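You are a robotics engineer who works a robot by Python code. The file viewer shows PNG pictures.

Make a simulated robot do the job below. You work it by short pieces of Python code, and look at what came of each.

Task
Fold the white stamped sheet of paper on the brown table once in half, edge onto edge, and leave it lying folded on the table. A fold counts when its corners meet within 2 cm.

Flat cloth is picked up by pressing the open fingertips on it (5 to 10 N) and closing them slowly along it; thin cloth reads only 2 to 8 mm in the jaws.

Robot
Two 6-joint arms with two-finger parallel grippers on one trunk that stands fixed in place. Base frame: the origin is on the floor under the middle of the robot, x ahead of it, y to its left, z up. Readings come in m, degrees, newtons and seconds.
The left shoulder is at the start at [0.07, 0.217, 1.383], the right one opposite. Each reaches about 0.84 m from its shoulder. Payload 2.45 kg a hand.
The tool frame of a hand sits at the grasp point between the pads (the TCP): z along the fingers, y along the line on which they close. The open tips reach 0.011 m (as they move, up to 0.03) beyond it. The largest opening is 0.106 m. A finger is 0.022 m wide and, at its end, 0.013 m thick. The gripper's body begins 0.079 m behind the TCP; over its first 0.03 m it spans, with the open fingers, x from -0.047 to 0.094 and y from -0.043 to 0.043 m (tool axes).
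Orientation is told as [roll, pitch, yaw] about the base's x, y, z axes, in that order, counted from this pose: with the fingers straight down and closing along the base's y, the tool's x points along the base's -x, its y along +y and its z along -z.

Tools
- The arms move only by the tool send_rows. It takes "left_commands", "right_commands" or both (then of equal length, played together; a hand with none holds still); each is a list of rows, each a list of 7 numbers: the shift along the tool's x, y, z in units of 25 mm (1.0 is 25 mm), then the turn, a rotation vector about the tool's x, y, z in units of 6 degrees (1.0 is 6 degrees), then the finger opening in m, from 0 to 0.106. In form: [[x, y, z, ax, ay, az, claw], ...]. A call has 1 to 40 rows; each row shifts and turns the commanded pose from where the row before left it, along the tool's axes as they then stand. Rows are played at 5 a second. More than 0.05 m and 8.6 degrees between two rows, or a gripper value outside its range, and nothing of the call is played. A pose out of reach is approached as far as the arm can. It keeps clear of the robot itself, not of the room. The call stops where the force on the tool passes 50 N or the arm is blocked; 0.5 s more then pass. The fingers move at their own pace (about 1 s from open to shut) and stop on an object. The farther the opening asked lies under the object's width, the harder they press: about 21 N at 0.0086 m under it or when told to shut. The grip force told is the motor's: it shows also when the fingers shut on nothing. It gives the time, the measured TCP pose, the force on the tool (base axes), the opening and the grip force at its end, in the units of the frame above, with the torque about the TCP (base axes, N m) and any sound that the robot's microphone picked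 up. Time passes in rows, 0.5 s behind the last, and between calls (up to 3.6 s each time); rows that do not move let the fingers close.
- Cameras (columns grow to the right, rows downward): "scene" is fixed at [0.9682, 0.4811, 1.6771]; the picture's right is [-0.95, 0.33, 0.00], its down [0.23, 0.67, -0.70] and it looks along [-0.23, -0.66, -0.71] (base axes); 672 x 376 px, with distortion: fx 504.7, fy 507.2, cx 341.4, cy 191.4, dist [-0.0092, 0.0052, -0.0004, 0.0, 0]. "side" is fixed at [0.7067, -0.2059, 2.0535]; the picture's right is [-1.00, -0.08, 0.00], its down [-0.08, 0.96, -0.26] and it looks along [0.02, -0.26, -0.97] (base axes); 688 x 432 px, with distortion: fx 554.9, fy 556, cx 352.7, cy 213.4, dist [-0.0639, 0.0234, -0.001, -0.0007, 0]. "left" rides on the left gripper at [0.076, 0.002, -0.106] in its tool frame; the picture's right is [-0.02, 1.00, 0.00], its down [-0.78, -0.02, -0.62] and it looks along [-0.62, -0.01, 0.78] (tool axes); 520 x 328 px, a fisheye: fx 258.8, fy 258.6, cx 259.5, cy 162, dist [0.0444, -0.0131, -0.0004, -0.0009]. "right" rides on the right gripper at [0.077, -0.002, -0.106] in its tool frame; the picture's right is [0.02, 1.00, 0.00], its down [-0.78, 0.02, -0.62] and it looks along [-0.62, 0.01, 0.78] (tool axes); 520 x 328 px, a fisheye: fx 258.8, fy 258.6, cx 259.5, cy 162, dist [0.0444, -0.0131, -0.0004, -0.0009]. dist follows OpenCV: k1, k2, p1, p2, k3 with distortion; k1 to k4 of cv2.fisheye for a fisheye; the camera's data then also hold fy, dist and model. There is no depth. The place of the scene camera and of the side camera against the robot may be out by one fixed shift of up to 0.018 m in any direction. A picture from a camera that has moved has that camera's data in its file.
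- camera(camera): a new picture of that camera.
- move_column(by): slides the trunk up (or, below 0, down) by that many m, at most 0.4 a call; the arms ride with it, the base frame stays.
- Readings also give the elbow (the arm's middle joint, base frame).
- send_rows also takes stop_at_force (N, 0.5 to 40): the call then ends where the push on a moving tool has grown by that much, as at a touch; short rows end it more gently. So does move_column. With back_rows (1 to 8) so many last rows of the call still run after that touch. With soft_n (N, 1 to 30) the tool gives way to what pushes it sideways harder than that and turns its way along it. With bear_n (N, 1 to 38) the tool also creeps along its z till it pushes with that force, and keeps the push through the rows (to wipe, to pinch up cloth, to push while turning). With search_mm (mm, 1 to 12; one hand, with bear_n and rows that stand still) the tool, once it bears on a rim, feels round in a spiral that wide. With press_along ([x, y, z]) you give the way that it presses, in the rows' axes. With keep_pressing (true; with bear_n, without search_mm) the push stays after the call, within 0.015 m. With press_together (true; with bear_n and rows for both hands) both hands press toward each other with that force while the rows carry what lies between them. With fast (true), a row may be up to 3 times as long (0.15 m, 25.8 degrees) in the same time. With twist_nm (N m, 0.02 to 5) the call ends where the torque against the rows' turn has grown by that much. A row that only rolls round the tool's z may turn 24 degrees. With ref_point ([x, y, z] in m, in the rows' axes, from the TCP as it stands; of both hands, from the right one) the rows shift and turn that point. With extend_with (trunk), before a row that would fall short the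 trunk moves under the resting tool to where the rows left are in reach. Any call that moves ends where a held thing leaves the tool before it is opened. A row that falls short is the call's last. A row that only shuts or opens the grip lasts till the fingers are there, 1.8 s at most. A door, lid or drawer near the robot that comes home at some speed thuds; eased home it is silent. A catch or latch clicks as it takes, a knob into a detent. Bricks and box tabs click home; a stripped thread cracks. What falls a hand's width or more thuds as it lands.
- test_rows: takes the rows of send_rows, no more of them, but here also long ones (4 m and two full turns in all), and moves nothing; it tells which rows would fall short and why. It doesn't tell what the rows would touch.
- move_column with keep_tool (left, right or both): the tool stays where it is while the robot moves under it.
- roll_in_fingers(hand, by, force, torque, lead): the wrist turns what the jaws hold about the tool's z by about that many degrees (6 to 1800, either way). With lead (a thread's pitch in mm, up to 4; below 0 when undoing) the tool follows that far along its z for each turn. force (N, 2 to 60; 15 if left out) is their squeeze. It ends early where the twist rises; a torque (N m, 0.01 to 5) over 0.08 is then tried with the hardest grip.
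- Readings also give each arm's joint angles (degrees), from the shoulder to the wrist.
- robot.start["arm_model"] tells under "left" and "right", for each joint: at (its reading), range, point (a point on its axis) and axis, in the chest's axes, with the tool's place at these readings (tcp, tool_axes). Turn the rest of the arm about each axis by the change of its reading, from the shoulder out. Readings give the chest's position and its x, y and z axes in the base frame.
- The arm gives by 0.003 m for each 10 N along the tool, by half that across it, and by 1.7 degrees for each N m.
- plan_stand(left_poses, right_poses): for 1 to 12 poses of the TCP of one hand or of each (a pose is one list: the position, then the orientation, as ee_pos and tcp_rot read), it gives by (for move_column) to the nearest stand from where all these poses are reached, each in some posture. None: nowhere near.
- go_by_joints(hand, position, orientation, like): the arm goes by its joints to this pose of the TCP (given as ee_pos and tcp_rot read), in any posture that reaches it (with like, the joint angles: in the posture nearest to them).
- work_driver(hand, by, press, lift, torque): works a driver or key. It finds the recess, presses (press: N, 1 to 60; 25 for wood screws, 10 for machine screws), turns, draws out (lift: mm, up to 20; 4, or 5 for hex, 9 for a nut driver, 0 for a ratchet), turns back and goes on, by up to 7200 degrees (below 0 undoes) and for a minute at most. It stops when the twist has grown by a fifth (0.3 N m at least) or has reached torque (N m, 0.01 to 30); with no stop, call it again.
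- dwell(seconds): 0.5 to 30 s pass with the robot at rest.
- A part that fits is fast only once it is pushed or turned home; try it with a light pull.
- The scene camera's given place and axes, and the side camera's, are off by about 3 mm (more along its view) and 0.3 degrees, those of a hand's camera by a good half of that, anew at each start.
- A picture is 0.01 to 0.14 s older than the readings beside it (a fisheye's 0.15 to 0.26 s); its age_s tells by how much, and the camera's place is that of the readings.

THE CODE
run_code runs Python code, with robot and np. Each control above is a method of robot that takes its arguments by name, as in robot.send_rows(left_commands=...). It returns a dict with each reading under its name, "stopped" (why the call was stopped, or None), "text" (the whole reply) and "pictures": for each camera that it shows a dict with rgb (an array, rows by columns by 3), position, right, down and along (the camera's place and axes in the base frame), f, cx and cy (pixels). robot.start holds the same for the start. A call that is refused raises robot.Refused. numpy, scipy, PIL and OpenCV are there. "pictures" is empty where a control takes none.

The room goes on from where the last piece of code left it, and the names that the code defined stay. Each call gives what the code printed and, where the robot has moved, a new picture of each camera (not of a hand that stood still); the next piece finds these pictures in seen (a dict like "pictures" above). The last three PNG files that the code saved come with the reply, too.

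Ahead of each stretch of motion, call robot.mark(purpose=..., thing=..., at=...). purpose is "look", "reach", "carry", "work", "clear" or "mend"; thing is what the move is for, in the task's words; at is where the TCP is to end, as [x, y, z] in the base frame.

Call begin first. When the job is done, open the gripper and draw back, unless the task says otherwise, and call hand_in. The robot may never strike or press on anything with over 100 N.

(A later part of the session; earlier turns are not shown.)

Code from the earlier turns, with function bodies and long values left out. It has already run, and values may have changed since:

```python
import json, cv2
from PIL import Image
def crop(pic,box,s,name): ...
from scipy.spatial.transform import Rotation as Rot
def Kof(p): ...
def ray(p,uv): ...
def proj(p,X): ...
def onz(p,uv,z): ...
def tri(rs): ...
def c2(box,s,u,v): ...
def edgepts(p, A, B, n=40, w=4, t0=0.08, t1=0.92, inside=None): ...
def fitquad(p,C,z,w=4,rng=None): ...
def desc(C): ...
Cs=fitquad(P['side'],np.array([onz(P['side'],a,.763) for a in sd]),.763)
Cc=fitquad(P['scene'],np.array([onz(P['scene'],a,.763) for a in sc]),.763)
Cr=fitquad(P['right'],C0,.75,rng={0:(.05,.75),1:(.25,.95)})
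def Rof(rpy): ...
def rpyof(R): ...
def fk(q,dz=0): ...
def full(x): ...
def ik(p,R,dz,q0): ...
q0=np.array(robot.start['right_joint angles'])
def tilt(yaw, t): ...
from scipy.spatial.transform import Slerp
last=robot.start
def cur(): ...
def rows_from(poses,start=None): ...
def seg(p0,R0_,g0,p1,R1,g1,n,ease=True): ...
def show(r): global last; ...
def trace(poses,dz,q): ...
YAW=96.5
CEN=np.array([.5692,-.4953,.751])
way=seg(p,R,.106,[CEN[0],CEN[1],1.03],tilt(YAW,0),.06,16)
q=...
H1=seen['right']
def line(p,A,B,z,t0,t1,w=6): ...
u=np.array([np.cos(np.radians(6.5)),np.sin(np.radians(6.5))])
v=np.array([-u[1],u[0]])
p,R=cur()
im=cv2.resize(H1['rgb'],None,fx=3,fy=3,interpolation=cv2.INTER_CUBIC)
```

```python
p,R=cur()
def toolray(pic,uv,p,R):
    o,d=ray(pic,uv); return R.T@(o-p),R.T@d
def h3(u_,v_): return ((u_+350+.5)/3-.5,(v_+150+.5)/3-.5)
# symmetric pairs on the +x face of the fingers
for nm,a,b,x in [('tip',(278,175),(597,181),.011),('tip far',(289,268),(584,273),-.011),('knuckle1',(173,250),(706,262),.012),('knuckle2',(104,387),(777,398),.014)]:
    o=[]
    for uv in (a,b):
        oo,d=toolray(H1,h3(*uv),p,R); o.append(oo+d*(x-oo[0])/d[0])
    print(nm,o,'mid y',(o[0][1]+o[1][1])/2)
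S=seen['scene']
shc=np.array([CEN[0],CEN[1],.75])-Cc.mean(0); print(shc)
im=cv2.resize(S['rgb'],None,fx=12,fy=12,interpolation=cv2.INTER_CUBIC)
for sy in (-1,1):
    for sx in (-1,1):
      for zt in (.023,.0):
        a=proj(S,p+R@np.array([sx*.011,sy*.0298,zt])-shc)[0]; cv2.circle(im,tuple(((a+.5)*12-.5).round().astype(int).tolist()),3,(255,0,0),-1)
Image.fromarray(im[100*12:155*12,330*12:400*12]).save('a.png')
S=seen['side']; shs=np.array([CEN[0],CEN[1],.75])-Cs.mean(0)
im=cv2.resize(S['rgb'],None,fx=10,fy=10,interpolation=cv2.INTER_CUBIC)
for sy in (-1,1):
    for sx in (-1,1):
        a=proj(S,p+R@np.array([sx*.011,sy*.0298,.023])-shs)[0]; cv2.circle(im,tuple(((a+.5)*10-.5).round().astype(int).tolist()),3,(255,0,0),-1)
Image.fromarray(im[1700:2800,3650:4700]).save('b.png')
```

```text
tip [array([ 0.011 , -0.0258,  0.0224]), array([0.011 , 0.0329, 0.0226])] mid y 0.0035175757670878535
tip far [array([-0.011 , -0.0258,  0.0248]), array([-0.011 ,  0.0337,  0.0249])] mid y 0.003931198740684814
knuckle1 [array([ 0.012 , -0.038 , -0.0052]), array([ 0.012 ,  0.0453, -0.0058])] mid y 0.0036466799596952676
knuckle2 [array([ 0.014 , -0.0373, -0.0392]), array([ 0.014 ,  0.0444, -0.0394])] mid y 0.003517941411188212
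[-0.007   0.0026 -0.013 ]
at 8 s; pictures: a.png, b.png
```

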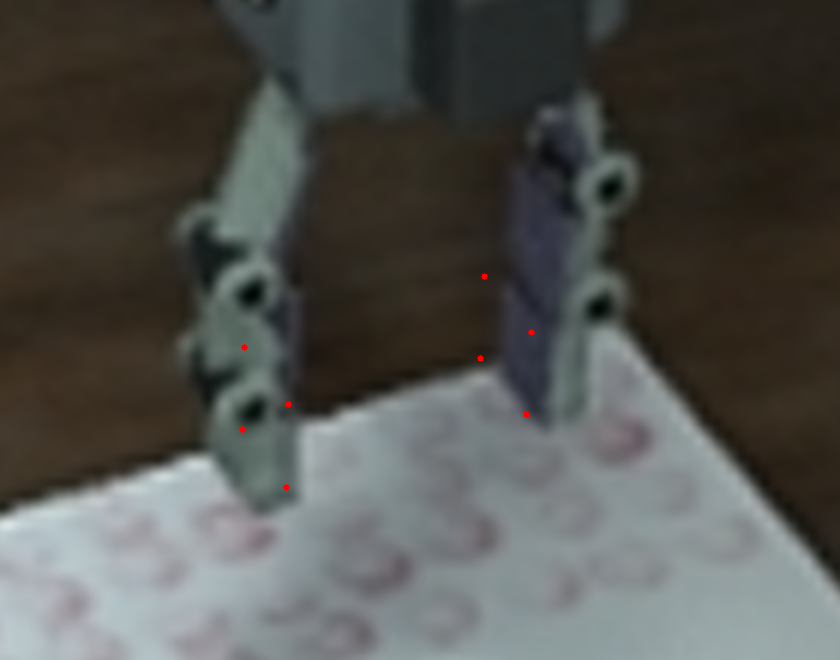

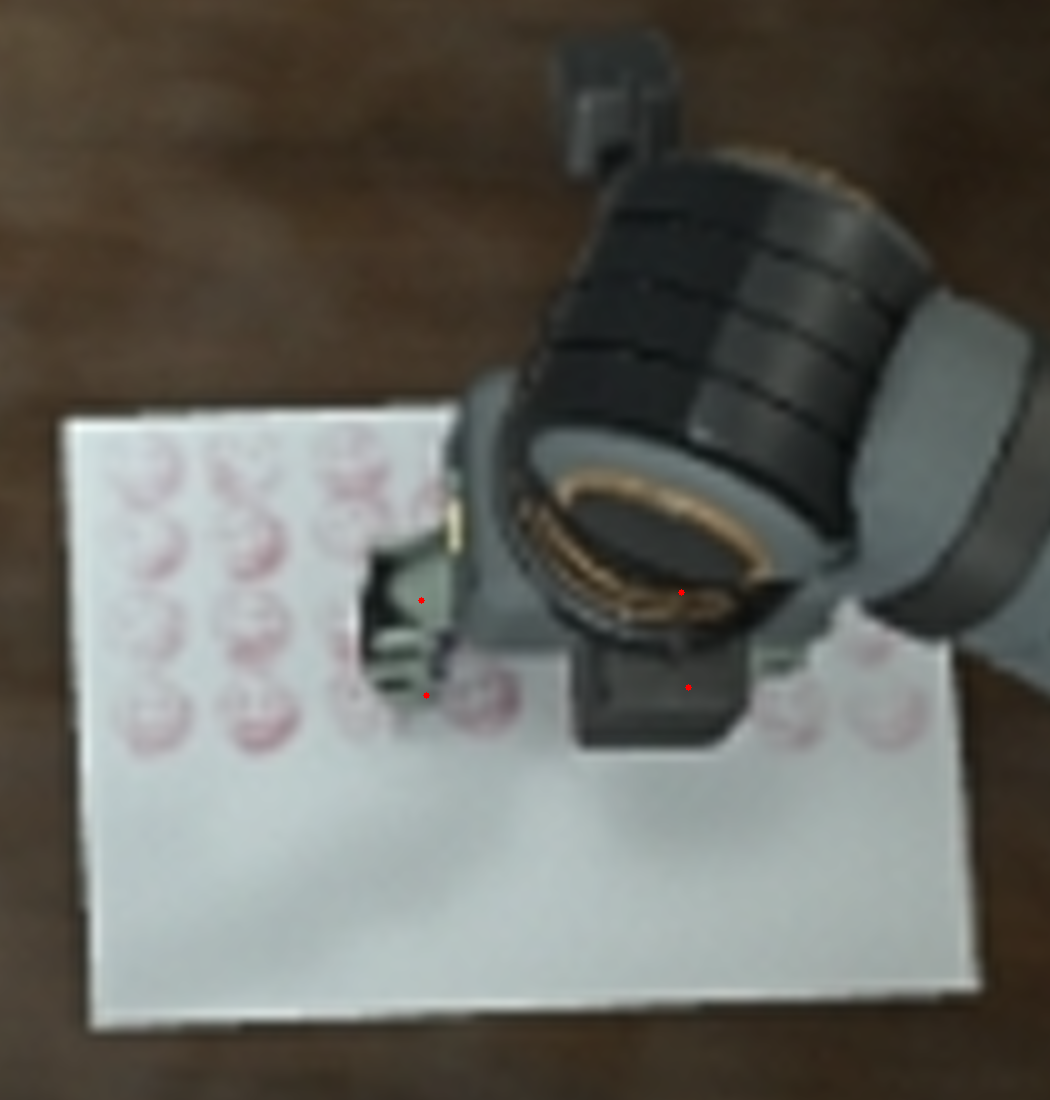

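```python
CEN=np.array([.5714,-.497,.750])
Rp=tilt(YAW,0)
robot.mark(purpose='reach',thing='white stamped sheet of paper',at=[CEN[0],CEN[1],0.773])
p,R=cur()
way=seg(p,R,.06,[CEN[0],CEN[1],.785],Rp,.06,4)+seg([CEN[0],CEN[1],.785],Rp,.06,[CEN[0],CEN[1],.765],Rp,.06,10,ease=False)
show(robot.send_rows(right_commands=rows_from(way),stop_at_force=4))
```

```text
stopped stopped in row 10 (right hand): the force on the tool changed by as much as was asked; the commanded pose now lies on the row's line, as far along as the tool got t 11.4 pos [0.5722, -0.4972, 0.7777] rot [0.0, 0.2, 96.4] F [0.5, -1.0, 2.2] T [0.0, -0.02, 0.01] open 0.0601 ff 0.3 q [44.8, 29.9, 0.0, 41.9, 20.6, -90.4, -118.2]
["right joints allow a turn about the tool's z of: [290.0, -50.0]", "stopped in row 10 (right hand): the force on the tool changed by as much as was asked; the commanded pose now lies on the row's line, as far along as the tool got"]
at 11 s; pictures: scene, right, side
```

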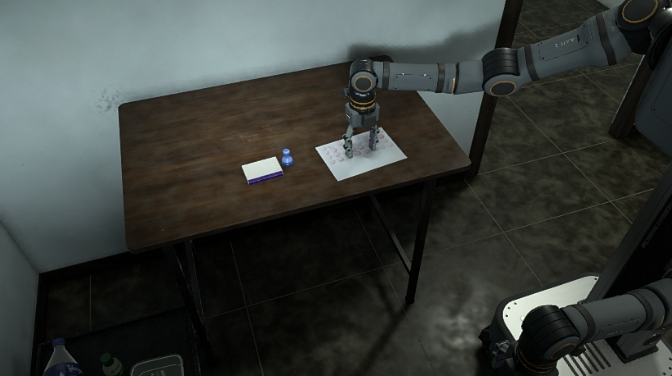

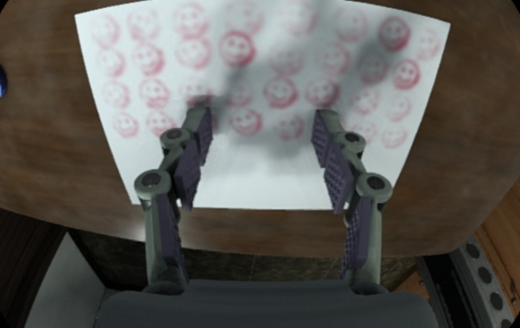

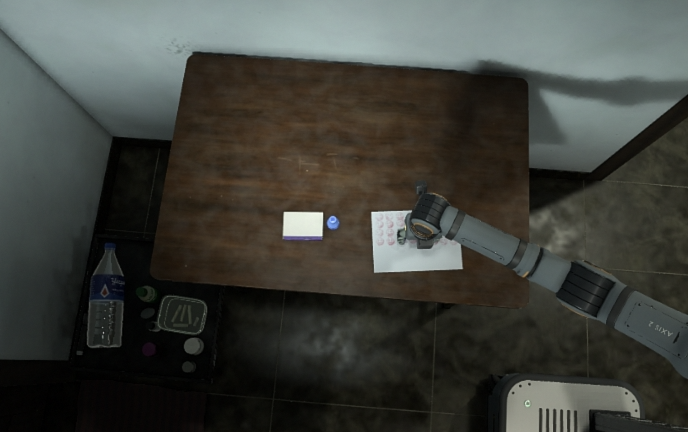

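```python
def hc(pic=None,r=None):
    pic=dict(pic or seen['right']); R=Rof((r or last)['right_tcp_rot'])
    pic['position']=np.array(pic['position'])-R[:,1]*.0036
    return pic
H=hc(); p,R=cur()
for z in (.749,.751):
    Cz=np.array([np.r_[CEN[:2]+a*.105*u+b*.074*v,z] for a,b in [(1,-1),(-1,-1),(-1,1),(1,1)]])
    out=[]
    for nm,A,B,t0,t1,ax,ot in [('far',Cz[0],Cz[3],.05,.9,u,v),('near',Cz[1],Cz[2],.05,.7,u,v),('inner',Cz[2],Cz[3],.3,.68,v,u),('outer',Cz[0],Cz[1],.03,.97,v,u)]:
        X=line(H,A,B,z,t0,t1)
        if len(X)<4: continue
        X=X-p[:2]; k=np.polyfit(X@ot,X@ax,1); out.append((nm,len(X),round(k[1],4),round(np.degrees(k[0]),2)))
    print(z,out)
crop(seen['right'],(60,0,460,230),3,'a.png')
```

```text
0.749 [('far', 39, np.float64(0.1079), np.float64(-0.13)), ('near', 40, np.float64(-0.104), np.float64(0.16)), ('inner', 40, np.float64(0.0779), np.float64(-0.41)), ('outer', 7, np.float64(-0.072), np.float64(0.19))]
0.751 [('far', 40, np.float64(0.1062), np.float64(-0.62)), ('near', 40, np.float64(-0.1024), np.float64(0.14)), ('inner', 40, np.float64(0.0756), np.float64(-0.37)), ('outer', 8, np.float64(-0.072), np.float64(0.21))]
at 11 s; pictures: a.png
```

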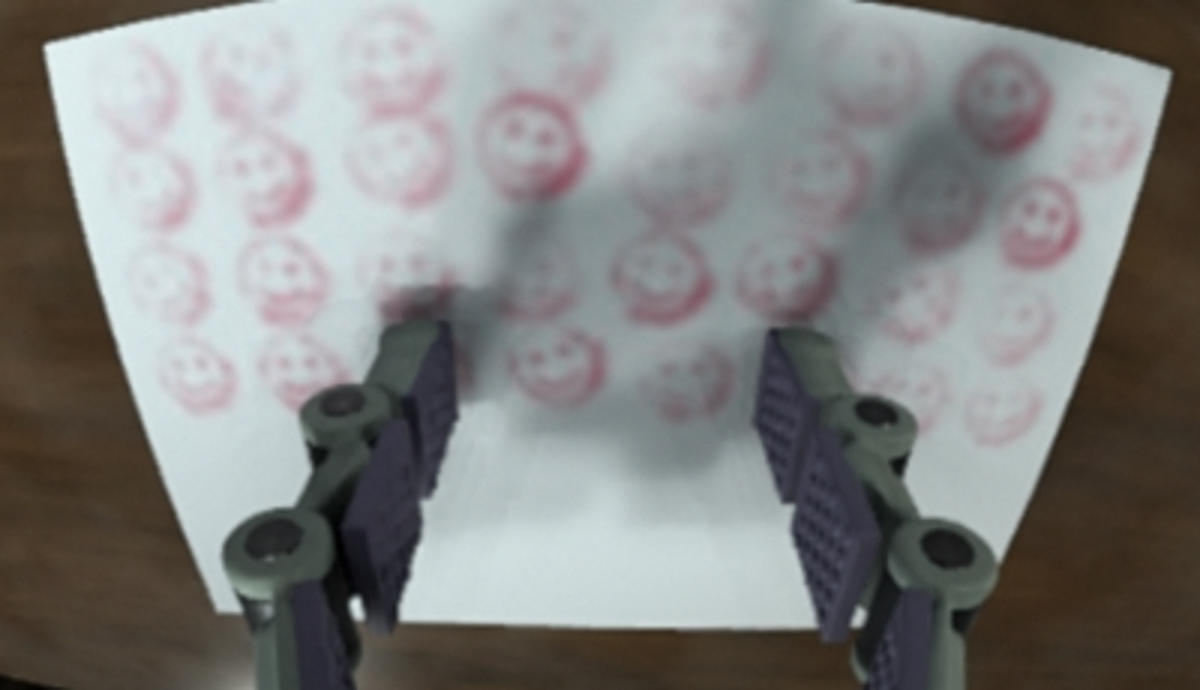

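```python
robot.mark(purpose='work',thing='white stamped sheet of paper',at=[.572,-.497,0.779])
rows=[[0,0,0,0,0,0,.06]]*3+[[0,0,0,0,0,0,float(g)] for g in np.linspace(.056,.028,8)]
show(robot.send_rows(right_commands=rows,bear_n=6))
```

```text
stopped None t 14.5 pos [0.5707, -0.4956, 0.7803] rot [0.0, 0.1, 96.8] F [-0.1, 0.0, 5.9] T [0.0, 0.01, 0.0] open 0.0279 ff 0.9 q [44.7, 30.0, 0.0, 42.4, 20.8, -90.9, -118.5]
["right joints allow a turn about the tool's z of: [290.0, -50.0]"]
at 15 s; pictures: scene, right, side
```

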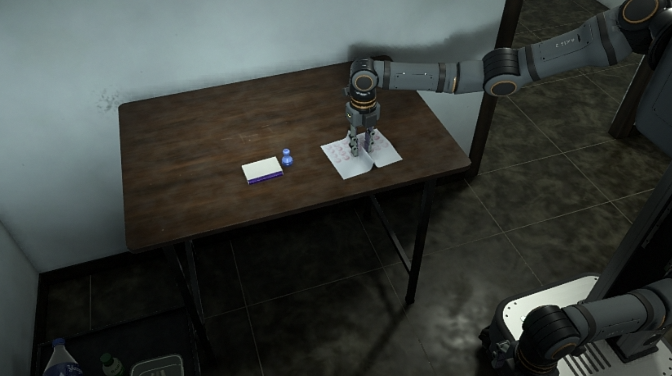

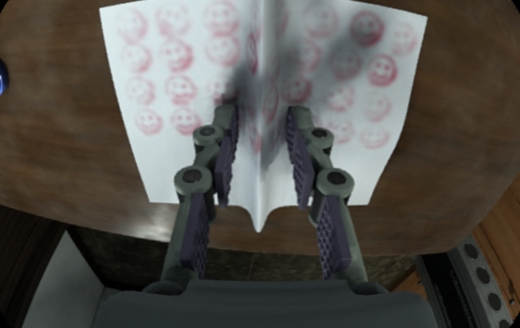

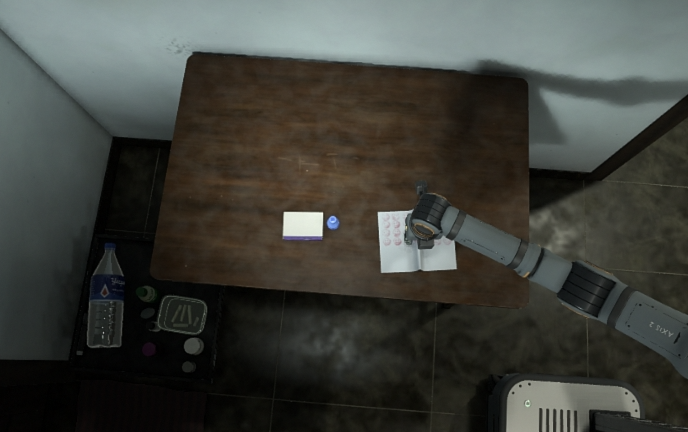

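```python
crop(seen['right'],(80,0,440,260),4,'a.png')
crop(seen['scene'],(310,110,420,190),10,'b.png')
crop(seen['side'],(365,195,475,285),10,'c.png')
H2=hc(); 
for uv in [(99,8),(427,17),(149,202),(369,205)]:
    X=onz(H2,uv,.75)-cur()[0]; print(X[:2]@u,X[:2]@v)
```

```text
0.09324187084940615 -0.07199431487305755
-0.08658717826932169 -0.07278711048792663
0.09320832233802195 0.07659099165574179
-0.0891436159568798 0.07521962660801944
at 15 s; pictures: a.png, b.png, c.png
```

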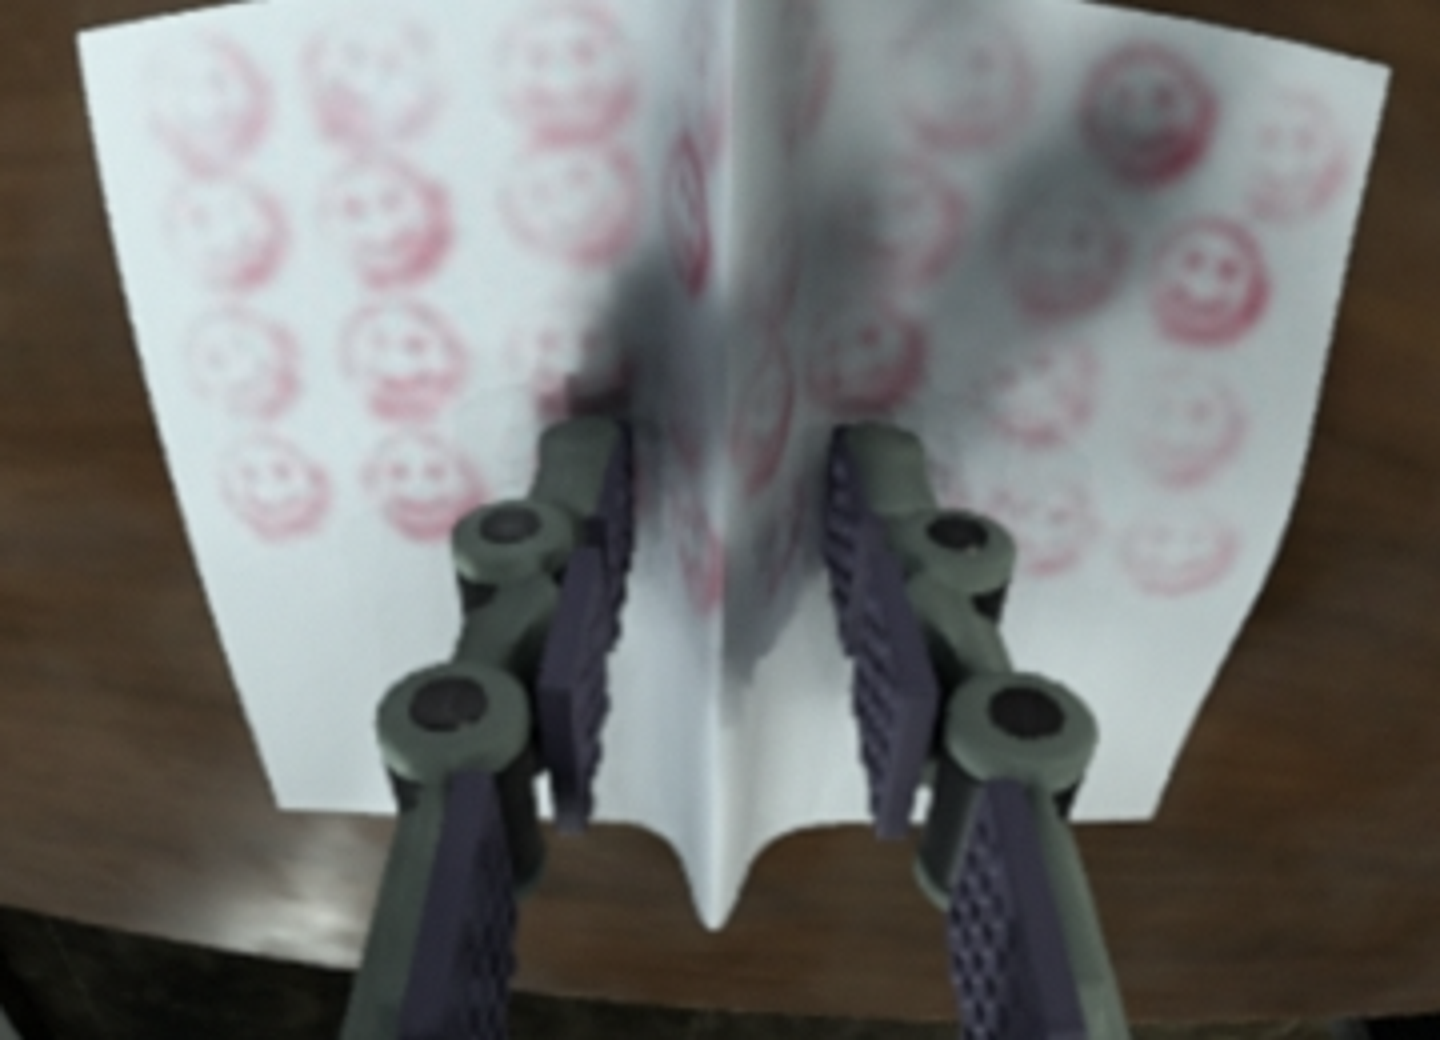

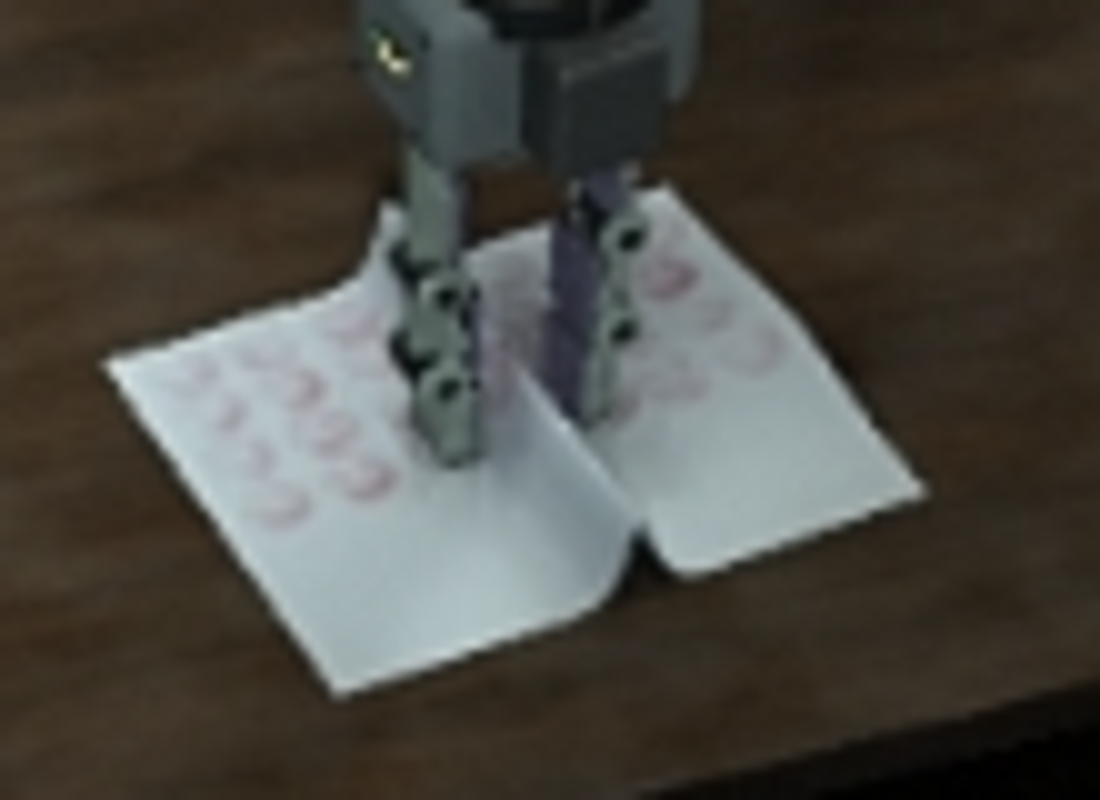

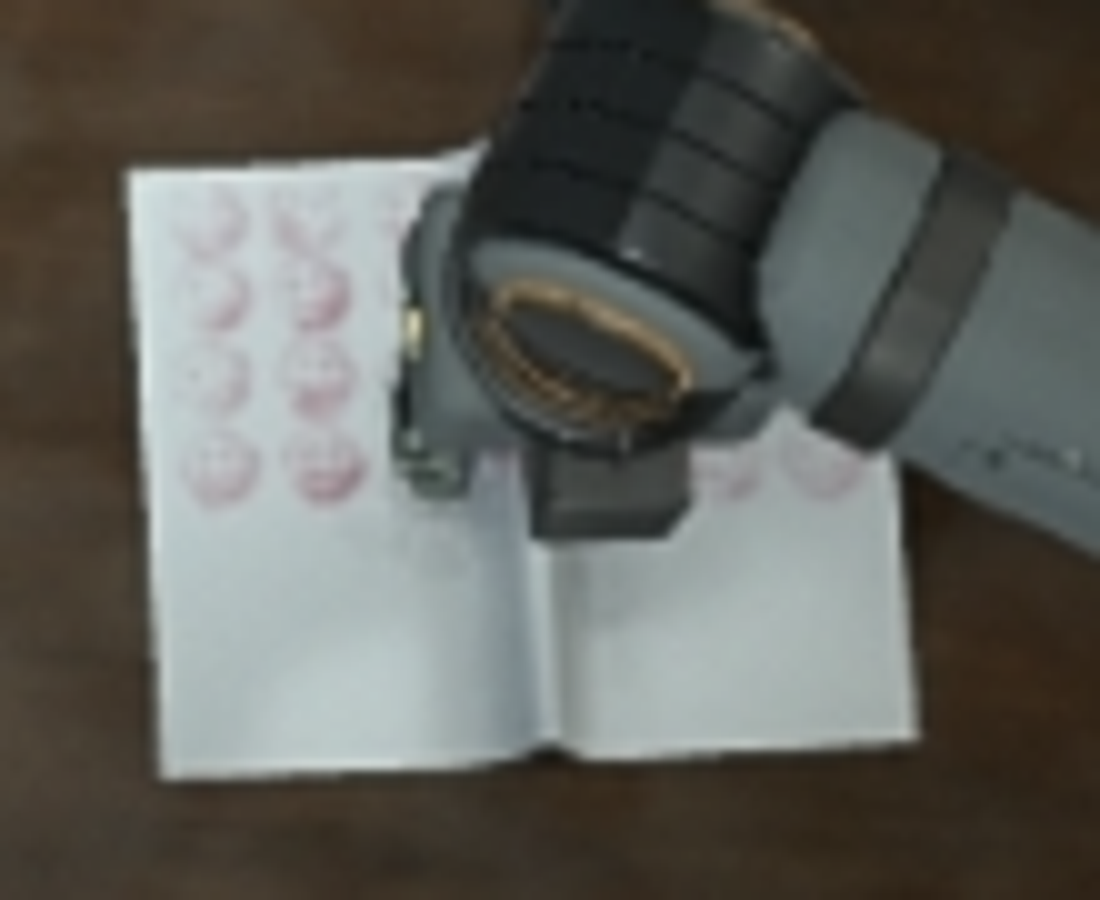

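```python
o,d=ray(H2,(258.5,232.7)); p,R=cur()
t=(.076-(o-p)[:2]@v)/(d[:2]@v); X=o+t*d; print('apex',X,(X-p)[:2]@u)
robot.mark(purpose='work',thing='white stamped sheet of paper',at=[.571,-.496,0.825])
rows=[[0,0,0,0,0,0,float(g)] for g in np.linspace(.024,.0,7)]+[[0,0,0,0,0,0,0.]]
show(robot.send_rows(right_commands=rows,bear_n=5))
pc=robot.camera(camera='right')['pictures']['right']; crop(pc,(80,0,440,260),3,'a.png')
```

```text
apex [ 0.5649 -0.4198  0.776 ] 0.002828099345841703
stopped None t 17.5 pos [0.5711, -0.4963, 0.7797] rot [-0.3, 0.1, 96.9] F [0.8, 0.7, 5.5] T [-0.01, 0.02, 0.0] open 0.0016 ff 20.4 q [44.6, 30.1, 0.0, 42.3, 20.9, -90.6, -118.6]
["right joints allow a turn about the tool's z of: [290.0, -50.0]"]
at 18 s; pictures: scene, right, side, a.png
```

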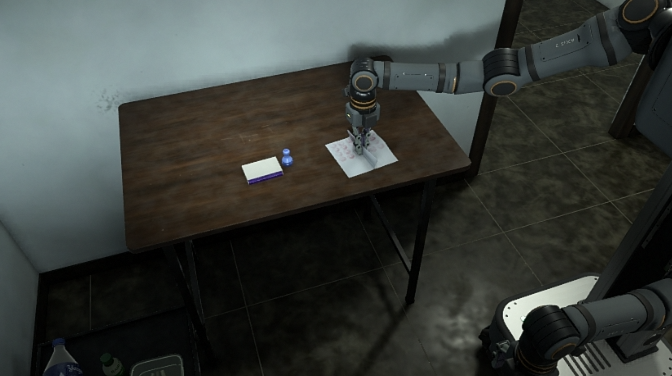

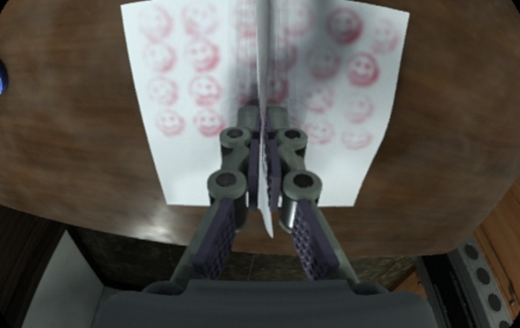

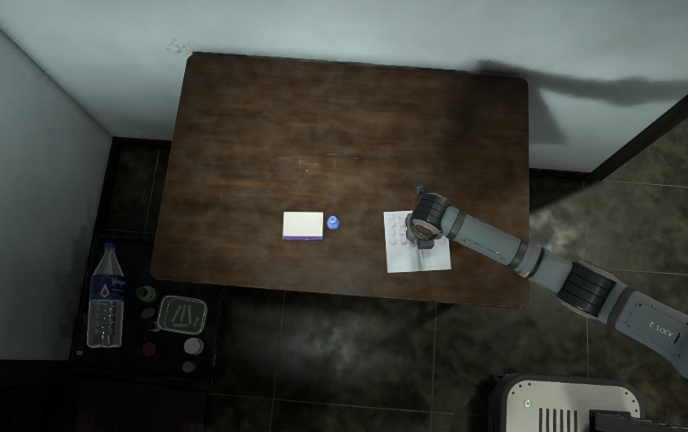

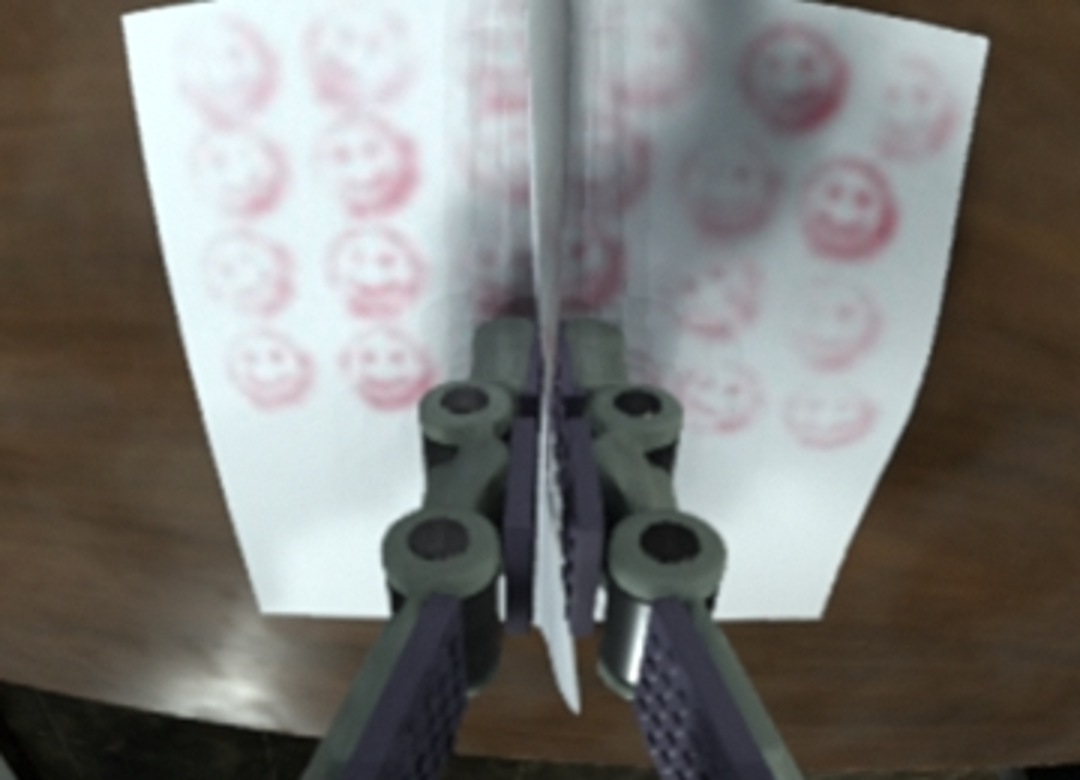

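```python
robot.mark(purpose='work',thing='white stamped sheet of paper',at=[.571,-.496,0.83])
p,R=cur()
show(robot.send_rows(right_commands=rows_from(seg(p,R,0,p+[0,0,.05],R,0,7))))
def zoom(box_r=(60,0,460,280),box_sc=(300,90,430,200),box_sd=(355,170,495,290)):
    a=Image.fromarray(seen['right']['rgb']).crop(box_r); 
    crop(seen['right'],box_r,3,'a.png'); crop(seen['scene'],box_sc,8,'b.png'); crop(seen['side'],box_sd,7,'c.png')
def snap(**k):
    global seen
    seen={c:robot.camera(camera=c)['pictures'][c] for c in ('right','scene','side')}
    zoom(**k)
snap()
```

```text
stopped None t 19.5 pos [0.5704, -0.4957, 0.8279] rot [0.0, 0.0, 96.8] F [-0.2, 0.7, 0.1] T [-0.01, -0.03, -0.01] open 0.0016 ff 21.2 q [44.5, 32.0, 0.0, 50.5, 22.5, -98.8, -116.8]
["right joints allow a turn about the tool's z of: [290.0, -50.0]"]
at 19 s; pictures: scene, right, side, a.png, b.png, c.png
```

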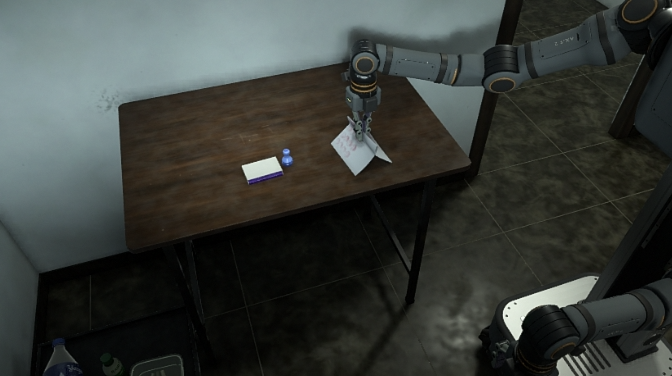

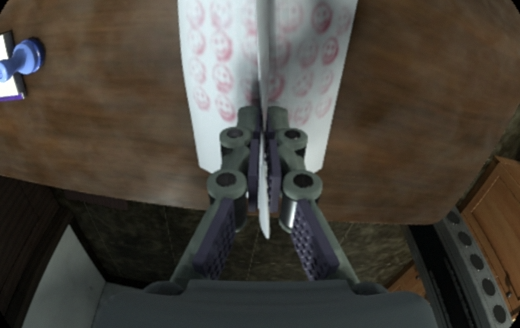

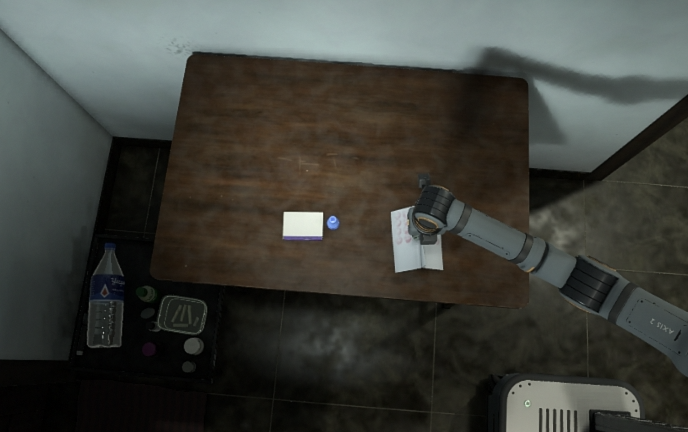

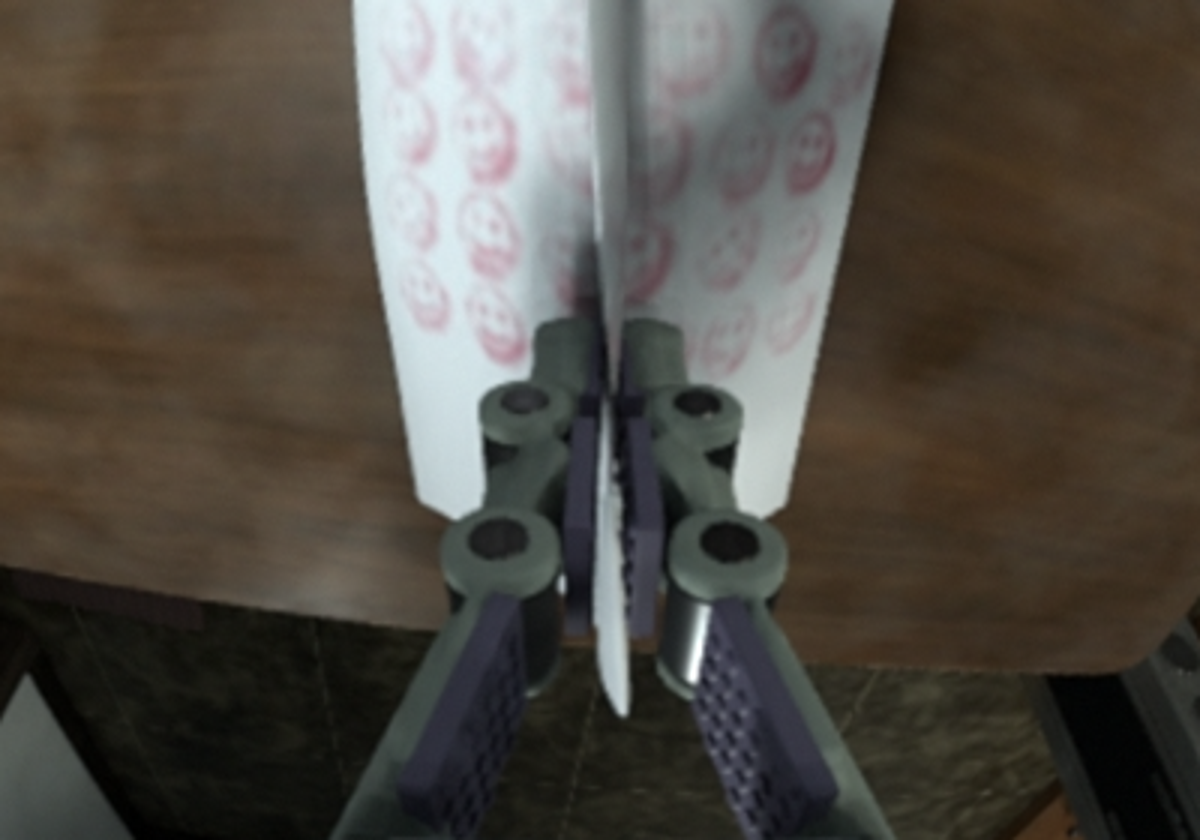

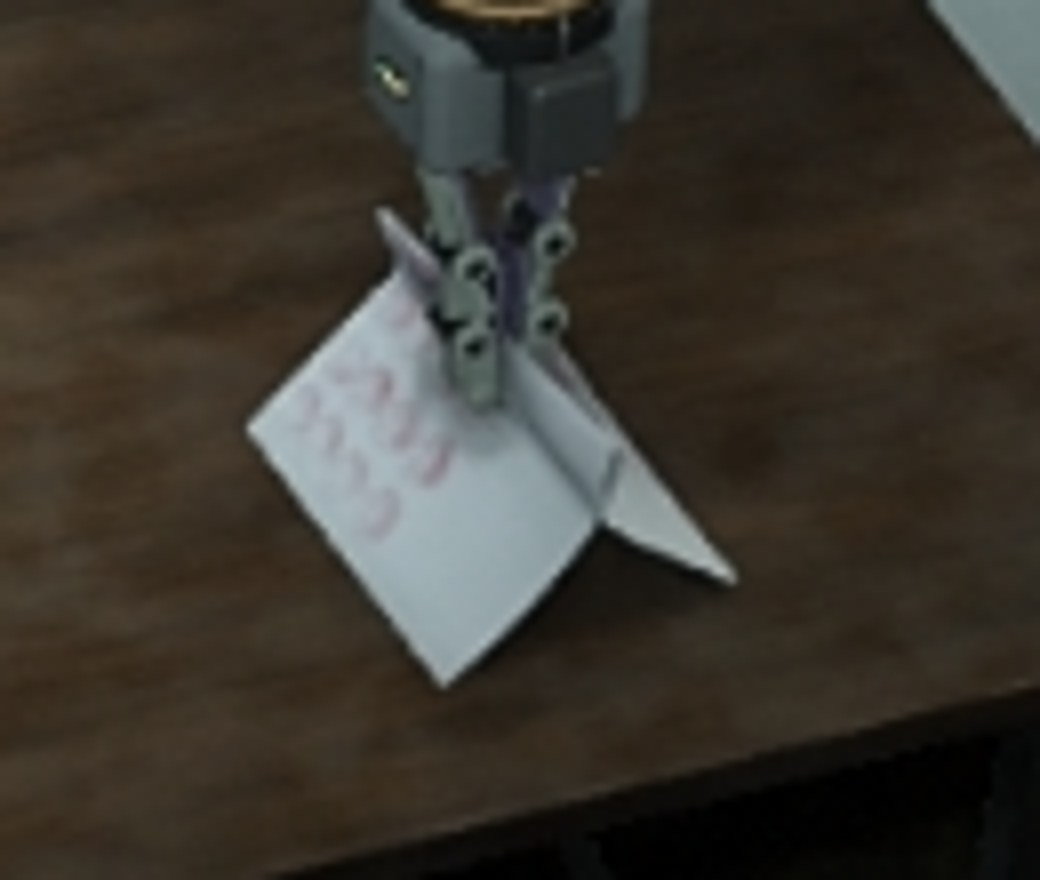

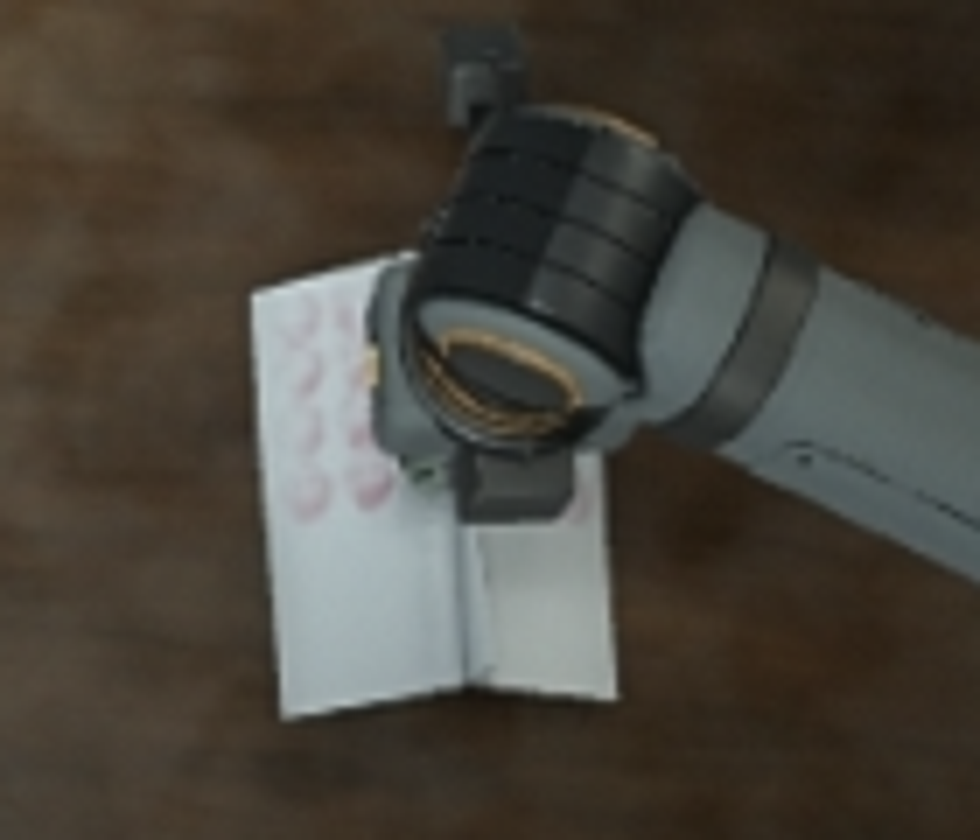

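```python
SHc=np.array([CEN[0]+.001,CEN[1]+.002,.75])-Cc.mean(0); SHs=np.array([CEN[0]+.001,CEN[1]+.002,.75])-Cs.mean(0)
def cams():
    a=dict(seen['scene']);a['position']=a['position']+SHc
    b=dict(seen['side']);b['position']=b['position']+SHs
    return a,b,hc()
def uvz(X,o=None):
    o=CEN if o is None else o
    return np.array([(X-o)[:2]@u,(X-o)[:2]@v,X[2]-.75])*1000
def T(sc=None,sd=None,hr=None,bsc=(300,90),bsd=(355,170),bh=(60,0),s=(8,7,3)):
    a,b,h=cams(); rs=[]
    if sc: rs.append(ray(a,c2(bsc,s[0],*sc)))
    if sd: rs.append(ray(b,c2(bsd,s[1],*sd)))
    if hr: rs.append(ray(h,c2(bh,s[2],*hr)))
    X,e=tri(rs); return uvz(X).round(1),(np.array(e)*1000).round(1)
print('far inner',T((444,689),(282,720),(417,499)))
print('near inner',T((738,581),(619,699),(787,505)))
print('far outer',T((245,429),(251,296)))
print('kink',T((602,520),(468,684)))
print('apex',T((621,452),(492,668),(624,716)))
print('tcp',uvz(cur()[0]))
```

```text
far inner (array([56.1, 77.6, -1.7]), array([0.7, 0.5, 1.1]))
near inner (array([-57.7,  74.8,  -0.2]), array([0.7, 0.4, 0.8]))
far outer (array([ 59.6, -69.1,  -0.6]), array([0.5, 0.5]))
kink (array([-0.9, 76.5, 49.7]), array([0.3, 0.3]))
apex (array([-5.7, 76.6, 76.9]), array([0.9, 1. , 0.2]))
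tcp [-0.8464  1.4048 77.9   ]
at 19 s; pictures: none, as the robot has not moved
```

```python
robot.mark(purpose='work',thing='white stamped sheet of paper',at=[.571,-.496,0.868])
p,R=cur()
show(robot.send_rows(right_commands=rows_from(seg(p,R,0,p+[0,0,.04],R,0,6))))
snap()
```

```text
stopped None t 21.1 pos [0.5709, -0.4962, 0.8688] rot [0.1, 0.0, 96.9] F [0.1, 0.5, -0.3] T [-0.02, -0.01, -0.04] open 0.0016 ff 21.3 q [46.1, 33.2, 0.0, 54.8, 23.1, -104.5, -115.9]
["right joints allow a turn about the tool's z of: [280.0, -50.0]"]
at 21 s; pictures: scene, right, side, a.png, b.png, c.png
```

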